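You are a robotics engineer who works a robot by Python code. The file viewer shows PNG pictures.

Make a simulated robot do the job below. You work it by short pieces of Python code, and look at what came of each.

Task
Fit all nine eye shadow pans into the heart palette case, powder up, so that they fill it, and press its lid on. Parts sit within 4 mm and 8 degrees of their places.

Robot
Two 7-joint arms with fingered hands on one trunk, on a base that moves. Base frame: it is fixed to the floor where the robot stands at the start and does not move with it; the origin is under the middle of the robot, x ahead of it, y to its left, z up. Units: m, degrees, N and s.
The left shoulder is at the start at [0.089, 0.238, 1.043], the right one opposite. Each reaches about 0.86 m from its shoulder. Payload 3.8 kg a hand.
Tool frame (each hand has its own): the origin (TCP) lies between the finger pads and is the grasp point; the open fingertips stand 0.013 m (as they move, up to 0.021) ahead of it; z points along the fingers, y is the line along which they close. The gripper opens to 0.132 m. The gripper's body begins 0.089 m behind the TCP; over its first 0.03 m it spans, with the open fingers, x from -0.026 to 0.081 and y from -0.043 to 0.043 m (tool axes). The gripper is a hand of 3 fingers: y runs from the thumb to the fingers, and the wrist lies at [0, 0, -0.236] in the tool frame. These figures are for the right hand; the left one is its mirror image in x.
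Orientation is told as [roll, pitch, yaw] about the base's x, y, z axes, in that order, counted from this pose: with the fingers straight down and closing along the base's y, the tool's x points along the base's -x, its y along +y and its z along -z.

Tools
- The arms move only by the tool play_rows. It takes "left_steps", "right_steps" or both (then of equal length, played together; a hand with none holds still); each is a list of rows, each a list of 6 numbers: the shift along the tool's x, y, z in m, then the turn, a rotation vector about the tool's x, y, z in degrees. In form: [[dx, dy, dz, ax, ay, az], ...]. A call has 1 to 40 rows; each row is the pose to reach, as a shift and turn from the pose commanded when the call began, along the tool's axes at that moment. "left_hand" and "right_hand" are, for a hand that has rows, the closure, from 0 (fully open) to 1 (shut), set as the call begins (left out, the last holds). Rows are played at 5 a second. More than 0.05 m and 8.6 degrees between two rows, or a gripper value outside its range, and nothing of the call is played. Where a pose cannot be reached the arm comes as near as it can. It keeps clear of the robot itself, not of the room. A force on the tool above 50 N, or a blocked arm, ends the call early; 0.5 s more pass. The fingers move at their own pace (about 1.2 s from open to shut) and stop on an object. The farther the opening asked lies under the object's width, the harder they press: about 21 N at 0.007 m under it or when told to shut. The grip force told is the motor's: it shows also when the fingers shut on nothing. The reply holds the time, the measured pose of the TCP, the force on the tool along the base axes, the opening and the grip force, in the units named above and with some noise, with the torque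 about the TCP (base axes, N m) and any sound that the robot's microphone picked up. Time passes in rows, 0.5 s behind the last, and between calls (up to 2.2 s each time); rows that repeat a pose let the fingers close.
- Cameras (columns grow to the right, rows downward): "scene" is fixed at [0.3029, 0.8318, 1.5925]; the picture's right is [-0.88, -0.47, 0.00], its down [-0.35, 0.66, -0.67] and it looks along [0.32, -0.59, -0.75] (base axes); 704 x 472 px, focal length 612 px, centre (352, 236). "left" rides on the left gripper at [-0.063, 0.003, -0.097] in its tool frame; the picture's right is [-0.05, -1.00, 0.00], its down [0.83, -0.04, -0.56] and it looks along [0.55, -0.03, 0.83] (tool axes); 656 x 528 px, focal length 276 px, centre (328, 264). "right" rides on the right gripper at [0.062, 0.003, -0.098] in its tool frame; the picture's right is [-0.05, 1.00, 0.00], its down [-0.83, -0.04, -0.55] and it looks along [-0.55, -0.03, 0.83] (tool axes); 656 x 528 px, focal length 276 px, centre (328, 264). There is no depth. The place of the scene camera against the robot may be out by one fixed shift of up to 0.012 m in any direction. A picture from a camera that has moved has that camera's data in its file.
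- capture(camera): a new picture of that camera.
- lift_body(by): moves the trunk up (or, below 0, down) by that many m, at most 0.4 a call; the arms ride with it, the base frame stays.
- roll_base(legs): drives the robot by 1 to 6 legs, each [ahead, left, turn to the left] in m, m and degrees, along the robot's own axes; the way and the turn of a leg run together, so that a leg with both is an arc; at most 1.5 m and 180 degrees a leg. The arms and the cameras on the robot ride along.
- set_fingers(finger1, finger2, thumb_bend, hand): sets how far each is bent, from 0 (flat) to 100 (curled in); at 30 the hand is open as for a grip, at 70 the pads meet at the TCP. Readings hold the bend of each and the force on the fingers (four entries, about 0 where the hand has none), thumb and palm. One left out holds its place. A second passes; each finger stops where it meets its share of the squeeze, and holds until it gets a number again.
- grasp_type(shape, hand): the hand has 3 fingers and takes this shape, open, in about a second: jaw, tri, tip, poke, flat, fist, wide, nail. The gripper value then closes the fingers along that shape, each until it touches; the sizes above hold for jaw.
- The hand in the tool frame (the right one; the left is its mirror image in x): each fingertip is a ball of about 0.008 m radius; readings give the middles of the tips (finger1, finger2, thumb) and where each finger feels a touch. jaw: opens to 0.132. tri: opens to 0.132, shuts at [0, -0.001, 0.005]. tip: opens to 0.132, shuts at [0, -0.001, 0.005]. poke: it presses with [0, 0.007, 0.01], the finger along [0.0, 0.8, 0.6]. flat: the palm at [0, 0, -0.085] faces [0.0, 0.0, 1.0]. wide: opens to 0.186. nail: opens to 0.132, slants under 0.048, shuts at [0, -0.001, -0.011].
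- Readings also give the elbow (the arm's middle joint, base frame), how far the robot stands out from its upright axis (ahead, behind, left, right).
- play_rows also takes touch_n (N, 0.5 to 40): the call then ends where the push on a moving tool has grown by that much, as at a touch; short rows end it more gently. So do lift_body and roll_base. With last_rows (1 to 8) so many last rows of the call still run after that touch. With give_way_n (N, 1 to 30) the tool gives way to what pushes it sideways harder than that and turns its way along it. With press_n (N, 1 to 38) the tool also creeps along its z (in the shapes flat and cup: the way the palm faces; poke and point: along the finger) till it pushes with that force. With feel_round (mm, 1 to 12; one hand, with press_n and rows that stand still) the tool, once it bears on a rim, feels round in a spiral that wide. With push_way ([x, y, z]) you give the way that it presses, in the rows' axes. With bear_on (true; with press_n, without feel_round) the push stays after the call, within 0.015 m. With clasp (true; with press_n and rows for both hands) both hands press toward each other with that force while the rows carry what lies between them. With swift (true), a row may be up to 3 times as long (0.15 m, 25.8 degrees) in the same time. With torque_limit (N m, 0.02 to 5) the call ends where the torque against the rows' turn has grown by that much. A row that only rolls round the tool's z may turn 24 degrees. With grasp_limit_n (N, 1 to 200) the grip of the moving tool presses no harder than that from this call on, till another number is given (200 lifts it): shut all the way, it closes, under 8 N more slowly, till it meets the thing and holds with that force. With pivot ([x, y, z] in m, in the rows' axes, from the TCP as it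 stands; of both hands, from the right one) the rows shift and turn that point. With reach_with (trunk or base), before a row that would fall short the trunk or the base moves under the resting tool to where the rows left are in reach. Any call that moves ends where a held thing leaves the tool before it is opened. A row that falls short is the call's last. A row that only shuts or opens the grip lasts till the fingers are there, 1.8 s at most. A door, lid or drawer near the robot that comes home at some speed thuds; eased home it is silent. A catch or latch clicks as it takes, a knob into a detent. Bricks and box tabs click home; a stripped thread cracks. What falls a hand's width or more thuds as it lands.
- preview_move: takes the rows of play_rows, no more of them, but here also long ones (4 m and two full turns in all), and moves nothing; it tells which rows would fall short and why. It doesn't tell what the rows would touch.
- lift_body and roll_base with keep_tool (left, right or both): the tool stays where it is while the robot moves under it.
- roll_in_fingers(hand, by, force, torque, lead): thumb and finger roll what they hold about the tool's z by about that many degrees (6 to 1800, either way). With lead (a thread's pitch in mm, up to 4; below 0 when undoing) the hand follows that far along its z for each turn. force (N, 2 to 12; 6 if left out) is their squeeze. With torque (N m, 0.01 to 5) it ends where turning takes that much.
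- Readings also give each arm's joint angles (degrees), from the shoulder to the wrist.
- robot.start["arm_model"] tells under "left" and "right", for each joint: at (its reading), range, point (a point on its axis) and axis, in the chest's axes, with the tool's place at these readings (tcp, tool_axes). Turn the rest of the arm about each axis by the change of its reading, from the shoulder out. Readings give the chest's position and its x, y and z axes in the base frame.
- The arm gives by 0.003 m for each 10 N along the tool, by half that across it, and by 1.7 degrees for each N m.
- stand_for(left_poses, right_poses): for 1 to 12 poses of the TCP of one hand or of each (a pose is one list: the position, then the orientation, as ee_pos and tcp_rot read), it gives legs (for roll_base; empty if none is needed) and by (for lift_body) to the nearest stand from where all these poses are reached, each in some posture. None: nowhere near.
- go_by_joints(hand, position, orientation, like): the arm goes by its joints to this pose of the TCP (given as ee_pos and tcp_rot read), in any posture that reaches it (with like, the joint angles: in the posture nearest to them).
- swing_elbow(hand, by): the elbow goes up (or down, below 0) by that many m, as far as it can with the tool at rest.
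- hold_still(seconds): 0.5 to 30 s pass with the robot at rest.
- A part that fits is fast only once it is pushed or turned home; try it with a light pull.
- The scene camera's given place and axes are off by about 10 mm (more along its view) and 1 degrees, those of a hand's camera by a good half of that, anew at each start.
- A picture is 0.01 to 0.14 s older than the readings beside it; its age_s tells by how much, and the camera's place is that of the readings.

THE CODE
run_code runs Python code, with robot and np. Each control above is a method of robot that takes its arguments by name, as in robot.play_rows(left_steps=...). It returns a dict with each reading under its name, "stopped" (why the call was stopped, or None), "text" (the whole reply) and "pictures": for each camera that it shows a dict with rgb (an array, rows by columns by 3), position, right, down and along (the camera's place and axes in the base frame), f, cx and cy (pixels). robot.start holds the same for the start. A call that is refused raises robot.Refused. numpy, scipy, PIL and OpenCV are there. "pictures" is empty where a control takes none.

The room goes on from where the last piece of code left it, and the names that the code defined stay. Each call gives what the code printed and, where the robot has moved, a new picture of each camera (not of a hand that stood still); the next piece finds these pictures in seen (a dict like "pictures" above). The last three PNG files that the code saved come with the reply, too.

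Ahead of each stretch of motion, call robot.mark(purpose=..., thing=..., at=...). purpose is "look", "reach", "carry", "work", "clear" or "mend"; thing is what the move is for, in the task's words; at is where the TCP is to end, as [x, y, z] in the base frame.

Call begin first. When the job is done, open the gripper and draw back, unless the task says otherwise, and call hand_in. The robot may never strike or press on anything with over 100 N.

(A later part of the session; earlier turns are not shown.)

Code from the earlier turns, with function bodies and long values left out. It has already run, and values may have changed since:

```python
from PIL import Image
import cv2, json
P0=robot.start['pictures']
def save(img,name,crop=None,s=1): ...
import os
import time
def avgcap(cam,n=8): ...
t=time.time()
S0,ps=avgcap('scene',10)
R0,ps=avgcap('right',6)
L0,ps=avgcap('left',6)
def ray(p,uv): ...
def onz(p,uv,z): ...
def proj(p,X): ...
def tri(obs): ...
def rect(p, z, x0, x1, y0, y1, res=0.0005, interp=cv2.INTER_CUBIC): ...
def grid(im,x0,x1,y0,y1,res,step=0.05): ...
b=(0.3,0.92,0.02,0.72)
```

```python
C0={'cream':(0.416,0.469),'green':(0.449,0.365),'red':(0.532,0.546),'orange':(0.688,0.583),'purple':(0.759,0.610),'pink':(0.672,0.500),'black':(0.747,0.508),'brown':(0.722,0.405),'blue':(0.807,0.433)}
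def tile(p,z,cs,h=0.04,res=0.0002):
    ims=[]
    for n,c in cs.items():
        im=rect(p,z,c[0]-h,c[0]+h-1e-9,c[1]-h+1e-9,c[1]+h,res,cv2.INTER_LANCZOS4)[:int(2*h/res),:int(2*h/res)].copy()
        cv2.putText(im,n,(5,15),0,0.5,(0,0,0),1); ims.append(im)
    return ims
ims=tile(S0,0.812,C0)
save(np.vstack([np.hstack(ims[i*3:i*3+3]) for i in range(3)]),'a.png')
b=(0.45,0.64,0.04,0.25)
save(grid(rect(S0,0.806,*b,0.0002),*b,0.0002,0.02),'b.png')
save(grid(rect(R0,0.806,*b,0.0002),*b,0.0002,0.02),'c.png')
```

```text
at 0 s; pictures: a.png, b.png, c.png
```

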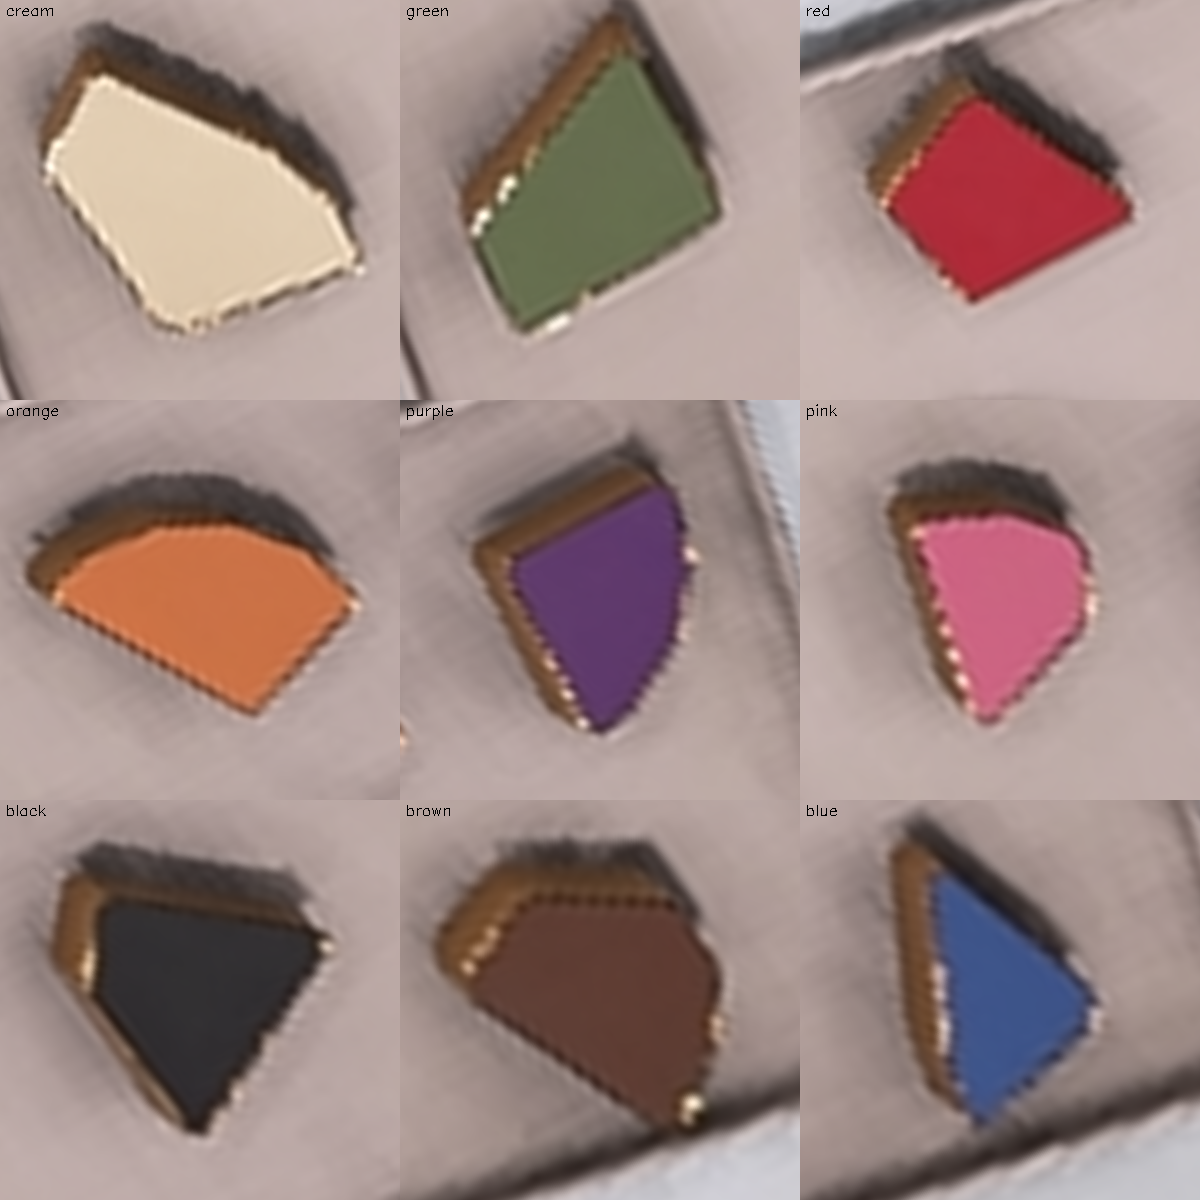

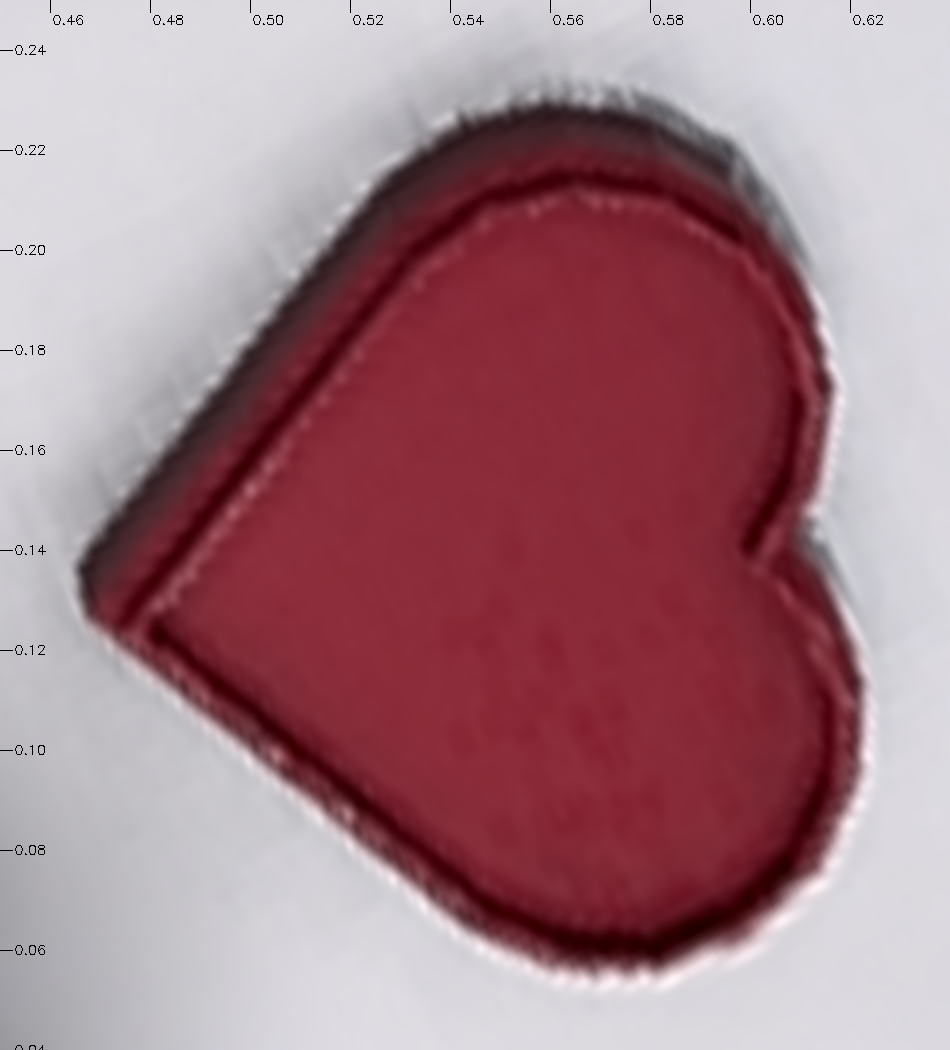

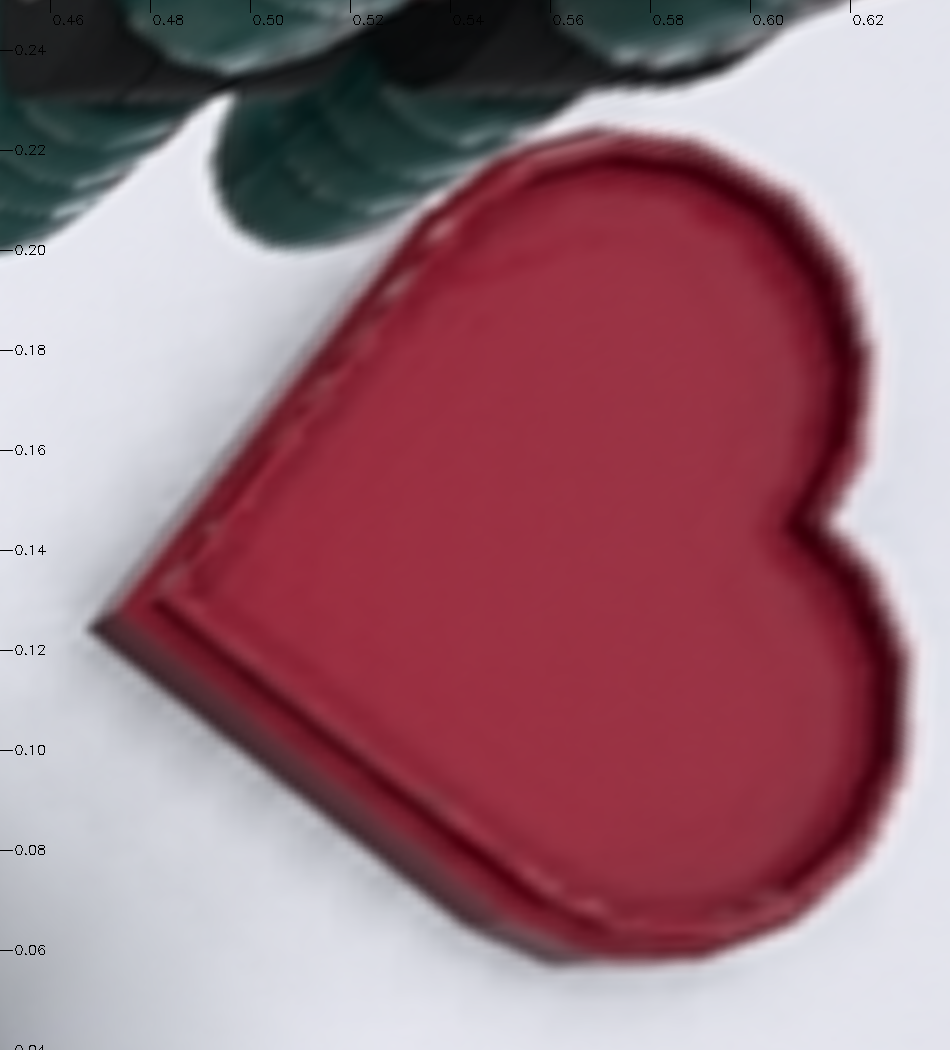

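```python
import scipy.ndimage as ndi
try:
    import shapely; print('shapely',shapely.__version__)
except Exception as e: print(e)
try:
    import numba; print('numba')
except Exception as e: print(e)
import shutil; print(shutil.which('gcc'),shutil.which('cc'),os.cpu_count())
hand={'cream':[(97,72),(44,175),(165,335),(362,268),(325,198),(255,138)],
'green':[(228,45),(72,235),(122,335),(322,215),(305,165)],
'red':[(178,92),(85,205),(172,303),(335,212)],
'orange':[(55,198),(255,317),(358,203),(305,150),(235,122),(155,125),(100,158)],
'purple':[(108,162),(200,338),(240,300),(280,235),(292,155),(265,82)],
'pink':[(115,128),(187,325),(285,225),(295,190),(272,138),(200,113)],
'black':[(100,100),(92,190),(202,338),(328,142)],
'brown':[(68,185),(285,328),(315,250),(320,170),(275,102),(130,100)],
'blue':[(135,68),(145,265),(180,328),(298,205)]}
def area(P): 
    P=np.asarray(P);return 0.5*np.sum(P[:,0]*np.roll(P[:,1],-1)-P[:,1]*np.roll(P[:,0],-1))
PW={}
for n,v in hand.items():
    v=np.array(v,float); c=C0[n]
    W=np.stack([c[0]-0.04+v[:,0]*0.0002,c[1]+0.04-v[:,1]*0.0002],1)*1000
    if area(W)<0: W=W[::-1]
    PW[n]=W
    e=np.roll(W,-1,0)-W; L=np.linalg.norm(e,axis=1); a=np.degrees(np.arctan2(e[:,1],e[:,0]))
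    ang=180-((a-np.roll(a,1))%360)
    print(n,round(area(W)),' '.join('<%d> %.1f'%(x,l) for x,l in zip(ang,L)))
print(sum(area(W) for W in PW.values()))
```

```text
No module named 'shapely'
No module named 'numba'
None None 2
cream 1869 <94> 23.2 <115> 40.1 <108> 41.6 <80> 15.8 <158> 18.4 <162> 34.2
green 1444 <72> 49.2 <114> 22.4 <85> 46.6 <102> 10.6 <166> 28.5
red 1056 <92> 29.3 <98> 26.2 <102> 37.3 <66> 39.5
orange 1349 <72> 46.5 <101> 30.7 <92> 15.0 <156> 15.1 <156> 16.0 <151> 12.8 <169> 12.0
purple 1058 <89> 39.7 <74> 11.0 <165> 15.3 <156> 16.2 <151> 15.6 <83> 35.2
pink 891 <79> 41.9 <64> 28.0 <151> 7.3 <140> 11.4 <133> 15.2 <150> 17.3
black 1221 <84> 18.1 <138> 36.9 <69> 46.6 <67> 46.4
brown 1431 <87> 52.0 <77> 16.7 <162> 16.0 <142> 16.3 <124> 29.0 <125> 21.0
blue 850 <47> 39.5 <153> 14.4 <72> 34.1 <86> 42.6
11169.579999999856
at 0 s; pictures: none, as the robot has not moved
```

```python
from scipy import fft as sfft
def centroid(P):
    P=np.asarray(P);x,y=P[:,0],P[:,1];x1,y1=np.roll(x,-1),np.roll(y,-1);c=x*y1-x1*y
    return np.array([((x+x1)*c).sum(),((y+y1)*c).sum()])/(3*c.sum())
def rot2(d):
    a=np.radians(d);return np.array([[np.cos(a),-np.sin(a)],[np.sin(a),np.cos(a)]])
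def heart(a,n=8):
    # tip at origin, axis along +x
    pts=[(0,0)]
    for k in range(n+1):
        t=-np.pi/2+np.pi*k/n; pts.append((a+a/2*np.cos(t),a/2+a/2*np.sin(t)))
    for k in range(1,n+1):
        t=np.pi*k/n; pts.append((a/2+a/2*np.cos(t),a+a/2*np.sin(t)))
    return np.array(pts)@rot2(-45).T
def sdconv(P,X):
    e=np.roll(P,-1,0)-P; n=np.stack([e[:,1],-e[:,0]],1); n/=np.linalg.norm(n,axis=1)[:,None]
    return np.max((X[...,None,:]-P).__mul__(n).sum(-1),-1)
names=list(PW); CEN={n:centroid(PW[n]) for n in names}; PL={n:PW[n]-CEN[n] for n in names}
res=1.5; N=128
gx,gy=np.meshgrid((np.arange(N))*res-25,(np.arange(N)-N/2)*res); G=np.stack([gx,gy],-1)
H=heart(86.0)
sdH=np.array([[-cv2.pointPolygonTest(H.astype(np.float32),(float(x),float(y)),True) for x,y in row] for row in G])
occ0=np.clip(0.5+(sdH+0.5)/res,0,1)
k=np.fft.fftfreq(N,1/N)*res; KX,KY=np.meshgrid(k,k); K=np.stack([KX,KY],-1)
angs=np.arange(0,360,3)
FK={}
for n in names:
    L=[]
    for a in angs:
        sd=sdconv(PL[n]@rot2(a).T,K)
        w=np.where(sd<0,-np.clip(-sd/1.0,0,1)*3.0,0)+np.exp(-((sd-2.0)/1.3)**2)*(sd>0)
        L.append(np.conj(sfft.rfft2(w.astype(np.float32))))
    FK[n]=np.array(L)
def cands(occ,n,m=3):
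    sc=sfft.irfft2(FK[n]*sfft.rfft2(occ.astype(np.float32)),s=(N,N),workers=2)
    best=sc.reshape(len(angs),-1); idx=best.argmax(1); 
    out=[]
    for j in range(m):
        i=np.unravel_index(sc.argmax(),sc.shape); out.append((sc[i],n,angs[i[0]],G[i[1],i[2]]))
        for da in range(-5,6):
            sc[(i[0]+da)%len(angs),max(0,i[1]-5):i[1]+6,max(0,i[2]-5):i[2]+6]=-1e9
    return out
def place(occ,n,a,t):
    return np.maximum(occ,np.clip(0.5-(sdconv(PL[n]@rot2(a).T+t,G)-0.5)/res,0,1))
t0=time.time()
beam=[(0,{},occ0)]
for lev in range(9):
    new=[]
    for s,pl,occ in beam:
        for n in names:
            if n in pl: continue
            per=np.linalg.norm(np.roll(PL[n],-1,0)-PL[n],axis=1).sum()
            for sc,_,a,t in cands(occ,n,6 if lev==0 else 2):
                new.append((s+sc-0.55*per,{**pl,n:(a,t)},occ,n))
    new.sort(key=lambda x:-x[0]); beam=[];keys=[]
    for s,pl,occ,n in new:
        dup=False
        for q in beam:
            if set(q[1])==set(pl) and all(np.linalg.norm(q[1][m][1]-pl[m][1])<6 and abs((q[1][m][0]-pl[m][0]+180)%360-180)<15 for m in pl): dup=True;break
        if dup: continue
        beam.append((s,pl,place(occ,n,*pl[n])))
        if len(beam)>=45: break
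    print(lev,round(time.time()-t0),[round(b[0]) for b in beam[:6]])
COL={'cream':(225,205,175),'green':(100,115,75),'red':(180,40,55),'orange':(205,115,65),'purple':(95,55,110),'pink':(205,100,135),'black':(45,45,48),'brown':(95,58,50),'blue':(60,85,140)}
def drawsol(pl,s=3,H=H,PL=PL):
    im=np.full((170*s,170*s,3),255,np.uint8)
    f=lambda P:np.round(np.stack([(P[:,0]+15)*s,(85-P[:,1])*s],1)*16).astype(np.int32)
    cv2.polylines(im,[f(H)],True,(0,0,0),1,cv2.LINE_AA,4)
    for n,(a,t) in pl.items():
        cv2.fillPoly(im,[f(PL[n]@rot2(a).T+t)],COL[n],cv2.LINE_AA,4)
    return im
save(np.vstack([np.hstack([drawsol(b[1]) for b in beam[i*3:i*3+3]]) for i in range(2)]),'a.png')
```

```text
0 1 [12, 10, 5, 0, -1, -3]
1 8 [5, 3, 3, 3, 3, 2]
2 14 [14, 13, 12, 12, 9, 9]
3 20 [26, 19, 18, 17, 14, 13]
4 25 [20, 18, 18, 17, 17, 17]
5 29 [19, 16, 15, 15, 14, 14]
6 32 [25, 23, 20, 20, 17, 16]
7 34 [32, 28, 25, 23, 21, 20]
8 35 [34, 31, 27, 25, 25, 21]
at 0 s; pictures: a.png
```

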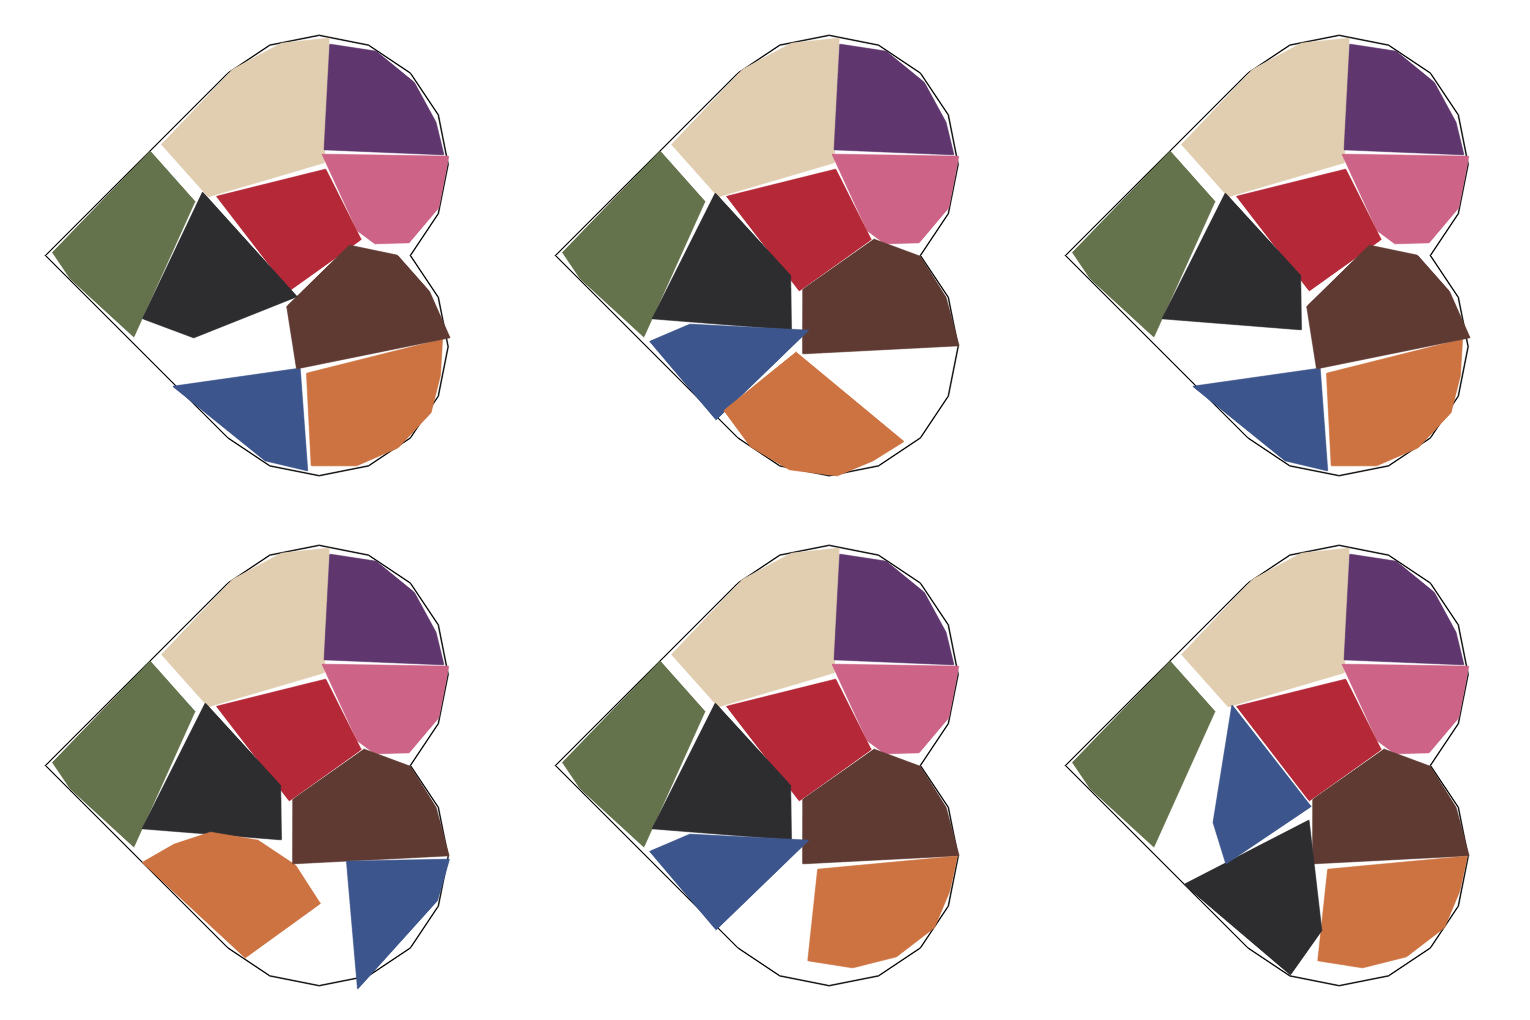

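```python
def seg(p,z,c,h=0.04,res=0.0002,thr=None,seed=None):
    im=rect(p,z,c[0]-h,c[0]+h-1e-9,c[1]-h+1e-9,c[1]+h,res,cv2.INTER_LINEAR)[:400,:400]
    lab=cv2.cvtColor(im,cv2.COLOR_RGB2LAB).astype(float)
    ref=np.median(lab[185:215,185:215].reshape(-1,3),0)
    d=np.linalg.norm((lab-ref)*[0.6,1,1],axis=2)
    return im,d
ims=[]
for n in names:
    im,d=seg(S0,0.812,C0[n])
    im=rect(S0,0.812,C0[n][0]-0.04,C0[n][0]+0.04-1e-9,C0[n][1]-0.04+1e-9,C0[n][1]+0.04,0.0002)[:400,:400].copy()
    l,_=ndi.label(d<(9 if n in('brown','cream') else 15)); m=(l==l[200,200]).astype(np.uint8)
    cs,_=cv2.findContours(m,cv2.RETR_EXTERNAL,cv2.CHAIN_APPROX_NONE)
    cv2.drawContours(im,cs,-1,(0,255,255),1)
    cv2.polylines(im,[np.array(hand[n],np.int32)],True,(255,255,0),1)
    ims.append(im)
save(np.vstack([np.hstack(ims[i*3:i*3+3]) for i in range(3)]),'a.png',None,1.25)
im=Image.fromarray(S0['rgb'].astype(np.uint8)).crop((110,265,280,425)).resize((170*8,160*8),Image.NEAREST); im.save('b.png')
```

```text
at 0 s; pictures: a.png, b.png
```

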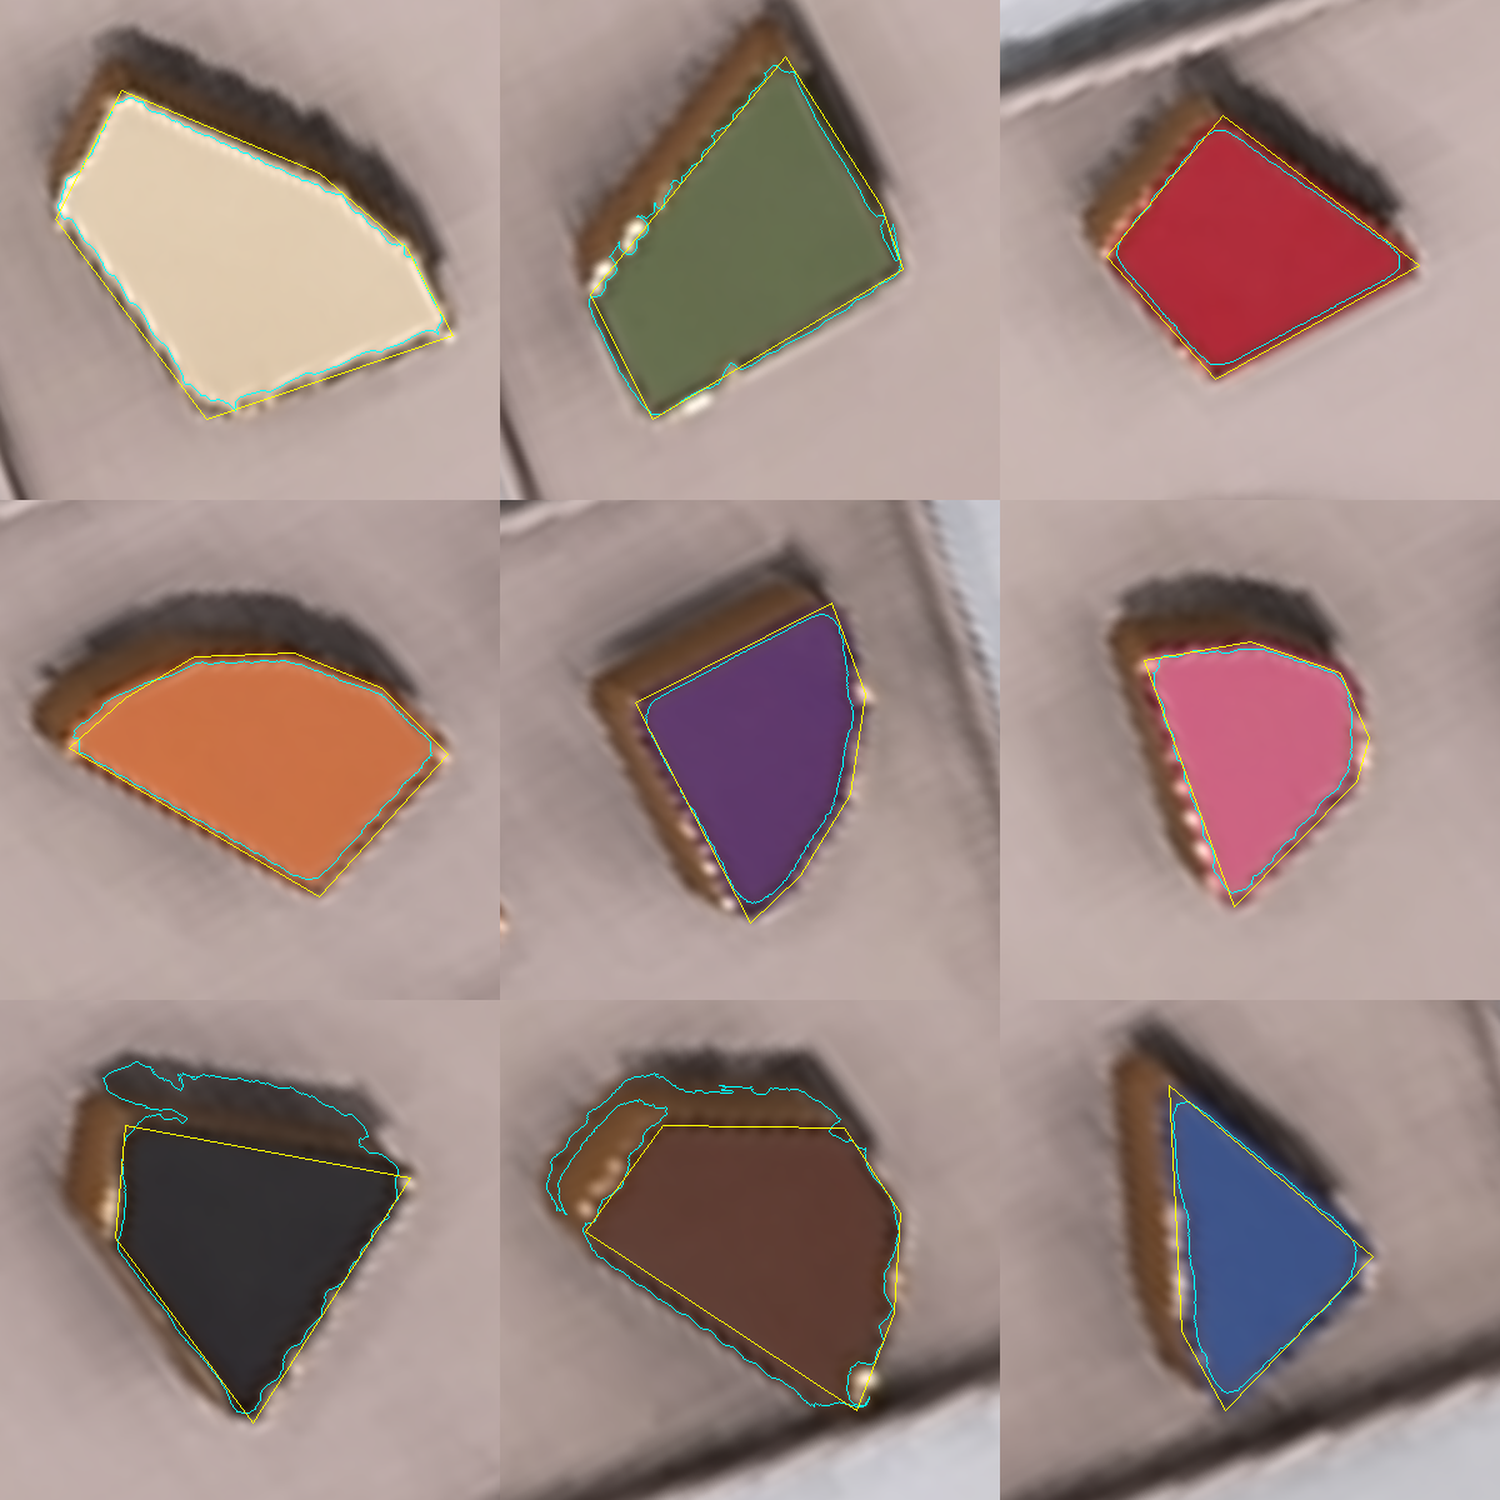

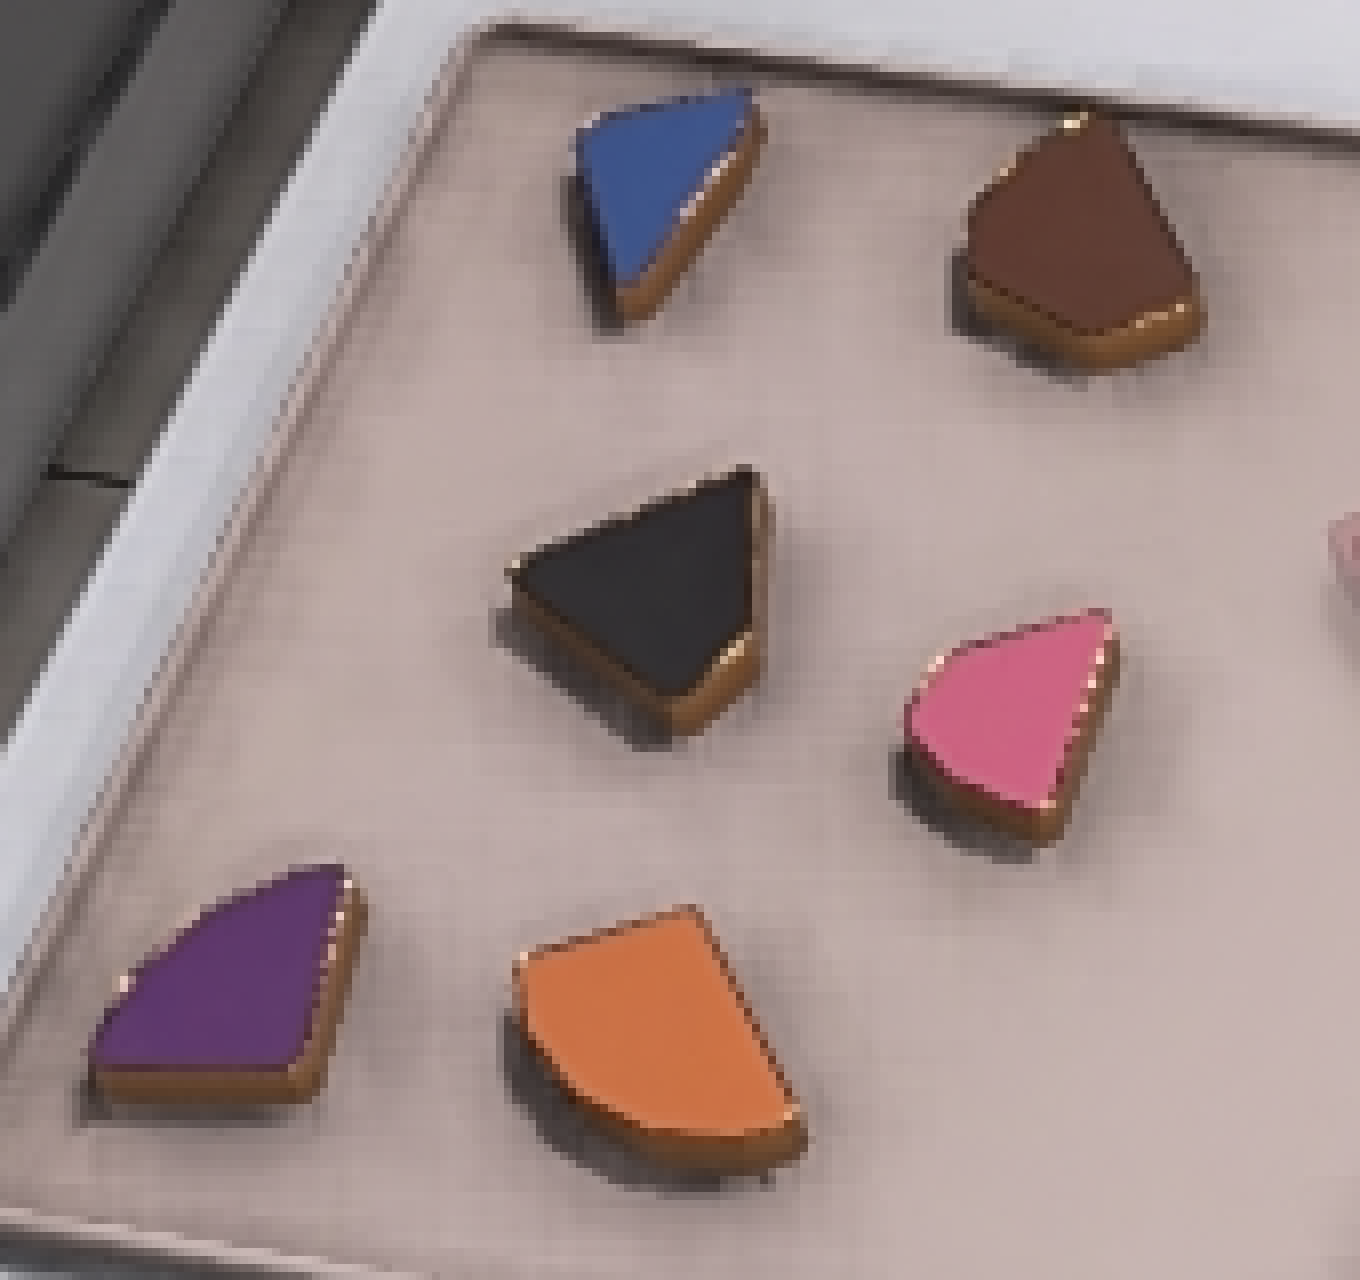

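```python
from scipy.optimize import least_squares, minimize
hand.update({'green':[(228,45),(70,238),(120,337),(326,218)],
'pink':[(115,128),(187,325),(292,212),(280,142),(205,113)],
'brown':[(68,188),(278,338),(312,250),(322,175),(275,102),(130,100)],
'blue':[(135,68),(150,265),(180,328),(298,205)]})
for n,v in hand.items():
    v=np.array(v,float); c=C0[n]
    W=np.stack([c[0]-0.04+v[:,0]*0.0002,c[1]+0.04-v[:,1]*0.0002],1)*1000
    if area(W)<0: W=W[::-1]
    PW[n]=W
CEN={n:centroid(PW[n]) for n in names}; PL={n:PW[n]-CEN[n] for n in names}
rim=np.array([(140,630),(420,268),(490,212),(575,192),(665,200),(750,245),(795,315),(818,400),(805,480),(765,560),(820,630),(848,715),(843,800),(808,875),(735,935),(650,965),(560,960),(470,905)],float)
rim=np.stack([450+rim[:,0]*0.2,250-rim[:,1]*0.2],1)
ax=rim[9]-rim[0]; a0=np.degrees(np.arctan2(ax[1],ax[0])); print(a0,np.linalg.norm(ax))
hl=(rim-rim[0])@rot2(-a0).T; print(hl.round(1))
def heart2(r,c,h,n=8):
    d=np.hypot(c,h); t0=np.arctan2(c,h)+np.arcsin(r/d)+np.pi/2; t1=-np.arcsin(c/r)
    up=[(h+r*np.cos(t),c+r*np.sin(t)) for t in np.linspace(t0,t1,n+1)]
    lo=[(x,-y) for x,y in up]
    return np.array([(0,0)]+lo+up[-2::-1])
f=least_squares(lambda p:(heart2(*p[:3])@rot2(p[3]).T+p[4:6]-rim[[0]+list(range(17,0,-1))]).ravel(),[43,30,92,a0,478,124]); print(f.x,np.abs(f.fun).max(),f.fun.std())
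print(area(heart2(*f.x[:3])))
```

```text
6.390495314646983 125.78155667664477
[[  0.    0. ]
 [ 63.7  65.7]
 [ 78.9  75.3]
 [ 96.2  77.4]
 [113.9  73.8]
 [129.8  62.9]
 [137.2  48. ]
 [139.9  30.6]
 [135.5  15. ]
 [125.8  -0. ]
 [135.2 -15.1]
 [138.8 -32.7]
 [135.9 -49.4]
 [127.3 -63.6]
 [111.5 -73.9]
 [ 93.9 -77.9]
 [ 76.1 -74.9]
 [ 59.5 -62. ]]
[ 44.76740626  33.02831537  94.95380142   5.41839655 477.77536119
 125.73295543] 2.5261952065808373 0.8080936383757512
14401.740478538786
at 0 s; pictures: none, as the robot has not moved
```

```python
def offs(P,d):
    e=np.roll(P,-1,0)-P; n=np.stack([e[:,1],-e[:,0]],1); n/=np.linalg.norm(n,axis=1)[:,None]
    m=np.roll(n,1,0); return P+d*(n+m)/(1+(n*m).sum(1))[:,None]
HR=heart2(*f.x[:3]); CASE=dict(a=f.x[3],t=f.x[4:6].copy())
H=offs(HR,-1.3); print(area(H))
for d in (1,1.5,2): print(d,sum(area(offs(PL[n],d)) for n in names))
PG={n:offs(PL[n],1.7) for n in names}
sdH=np.array([[-cv2.pointPolygonTest(H.astype(np.float32),(float(x),float(y)),True) for x,y in row] for row in G])
occ0=np.clip(0.5+(sdH)/res,0,1)
PER={}
for n in names:
    L=[]
    for a in angs:
        sd=sdconv(PG[n]@rot2(a).T,K)
        wi=-np.clip((-sd-0.3)/1.5,0,1)*2.0; wo=np.exp(-((sd-1.2)/1.2)**2)*(sd>-0.3)
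        L.append(np.conj(sfft.rfft2((wi+wo).astype(np.float32))))
    FK[n]=np.array(L); PER[n]=wo.sum()
def place(occ,n,a,t):
    return np.clip(occ+np.clip(0.5-(sdconv(PG[n]@rot2(a).T+t,G))/res,0,1),0,1)
def search(BW=150):
  t0=time.time()
  beam=[(0,{},occ0)]
  for lev in range(9):
    new=[]
    for s,pl,occ in beam:
        for n in names:
            if n in pl: continue
            for sc,_,a,t in cands(occ,n,8 if lev==0 else 3):
                new.append((s+sc-0.5*PER[n],{**pl,n:(a,t)},occ,n))
    new.sort(key=lambda x:-x[0]); beam=[]
    for s,pl,occ,n in new:
        dup=False
        for q in beam:
            if set(q[1])==set(pl) and all(np.linalg.norm(q[1][m][1]-pl[m][1])<6 and abs((q[1][m][0]-pl[m][0]+180)%360-180)<15 for m in pl): dup=True;break
        if dup: continue
        beam.append((s,pl,place(occ,n,*pl[n])))
        if len(beam)>=BW: break
    print(lev,round(time.time()-t0),[round(b[0]) for b in beam[:6]])
  return beam
beam=search(100)
save(np.vstack([np.hstack([drawsol(b[1],3,H,PL) for b in beam[i*3:i*3+3]]) for i in range(2)]),'a.png')
```

```text
13803.625649964648
1 12535.472530004596
1.5 13232.07849614344
2 13947.464263039983
0 1 [1, 0, 0, -6, -9, -11]
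1 15 [0, -3, -4, -6, -10, -11]
2 30 [-1, -2, -4, -4, -5, -5]
3 46 [1, 0, -4, -4, -4, -4]
4 60 [1, -8, -8, -9, -9, -10]
5 74 [-5, -8, -8, -10, -10, -11]
6 82 [10, -1, -3, -6, -9, -9]
7 89 [5, 3, 3, 0, -2, -3]
8 94 [19, 19, 16, 16, 15, 8]
at 0 s; pictures: a.png
```

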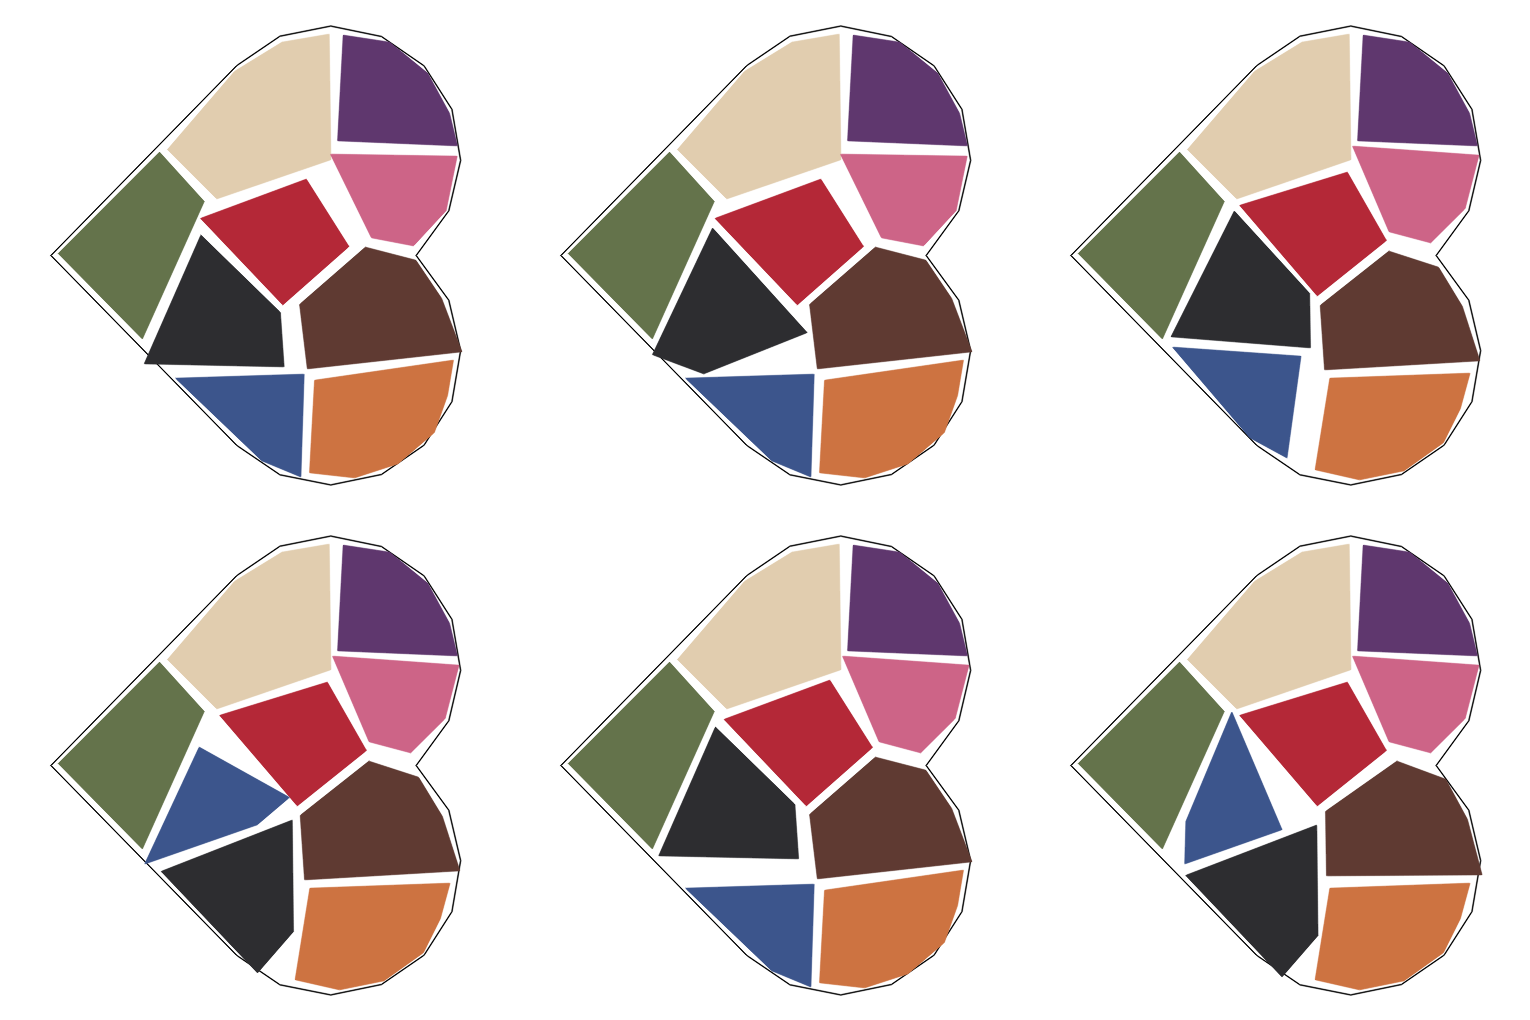

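```python
def edgepts(P,step=3.0,margin=1.5):
    out=[];nn=[]
    for i in range(len(P)):
        a,b=P[i],P[(i+1)%len(P)];L=np.linalg.norm(b-a)
        m=max(2,int((L-2*margin)/step)+1)
        for s in np.linspace(margin,L-margin,m): out.append(a+(b-a)*s/L)
    return np.array(out)
def sdpoly(P,X):
    A=P;B=np.roll(P,-1,0);e=B-A
    w=X[:,None,:]-A; t=np.clip((w*e).sum(-1)/(e*e).sum(-1),0,1)
    d=np.linalg.norm(w-t[...,None]*e,axis=-1).min(1)
    c=((A[:,1]>X[:,None,1])!=(B[:,1]>X[:,None,1]))&(X[:,None,0]<A[:,0]+e[:,0]*(X[:,None,1]-A[:,1])/np.where(e[:,1]==0,1e-9,e[:,1]))
    return np.where(c.sum(1)%2==1,-d,d)
def refine(pl,PL,H,verbose=True):
    EP={n:edgepts(PL[n]) for n in names}
    x0=np.concatenate([[pl[n][0],*pl[n][1]] for n in names]+[[3.5,2.0]])
    def r(x):
        Ps={n:PL[n]@rot2(x[3*i]).T+x[3*i+1:3*i+3] for i,n in enumerate(names)}
        out=[]
        for i,n in enumerate(names):
            X=EP[n]@rot2(x[3*i]).T+x[3*i+1:3*i+3]
            D=np.array([sdpoly(Ps[m],X)-x[-2] for m in names if m!=n]+[-sdpoly(H,X)-x[-1]])
            out.append(D.min(0))
        return np.concatenate(out)
    o=least_squares(r,x0,loss='soft_l1',f_scale=0.7)
    if verbose: print('gap',o.x[-2:].round(2),'rms',o.fun.std().round(2),'cost',round(o.cost,1))
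    return {n:(o.x[3*i],o.x[3*i+1:3*i+3]) for i,n in enumerate(names)}
sols=[refine(beam[i][1],PL,H) for i in (2,4,3)]
SOL=sols[0]
save(np.hstack([drawsol(s,4,H,PL) for s in (sols[0],sols[2])]),'a.png')
for n in names: print(n,CEN[n].round(1),'turn',round((SOL[n][0]+CASE['a']+180)%360-180,1),'to',(rot2(CASE['a'])@SOL[n][1]+CASE['t']).round(1))
```

```text
gap [3.44 2.28] rms 0.52 cost 35.3
gap [3.44 2.28] rms 0.52 cost 35.3
gap [4.89 0.47] rms 0.93 cost 79.0
cream [414.3 467.4] turn 76.6 to [545.4 177.4]
green [448.  364.5] turn -159.0 to [508.4 132.4]
red [531.7 545.7] turn 175.9 to [558.9 141.9]
orange [691.1 581.9] turn -139.0 to [588.8  81.4]
purple [761.4 610. ] turn 67.4 to [586.5 187. ]
pink [673.2 500.4] turn -104.6 to [591.8 156.6]
black [746.1 508.8] turn -165.8 to [538.9 114.2]
brown [724.6 405.8] turn 45.9 to [588.4 116. ]
blue [806.7 432.5] turn 44.1 to [549.7  83.5]
at 0 s; pictures: a.png
```

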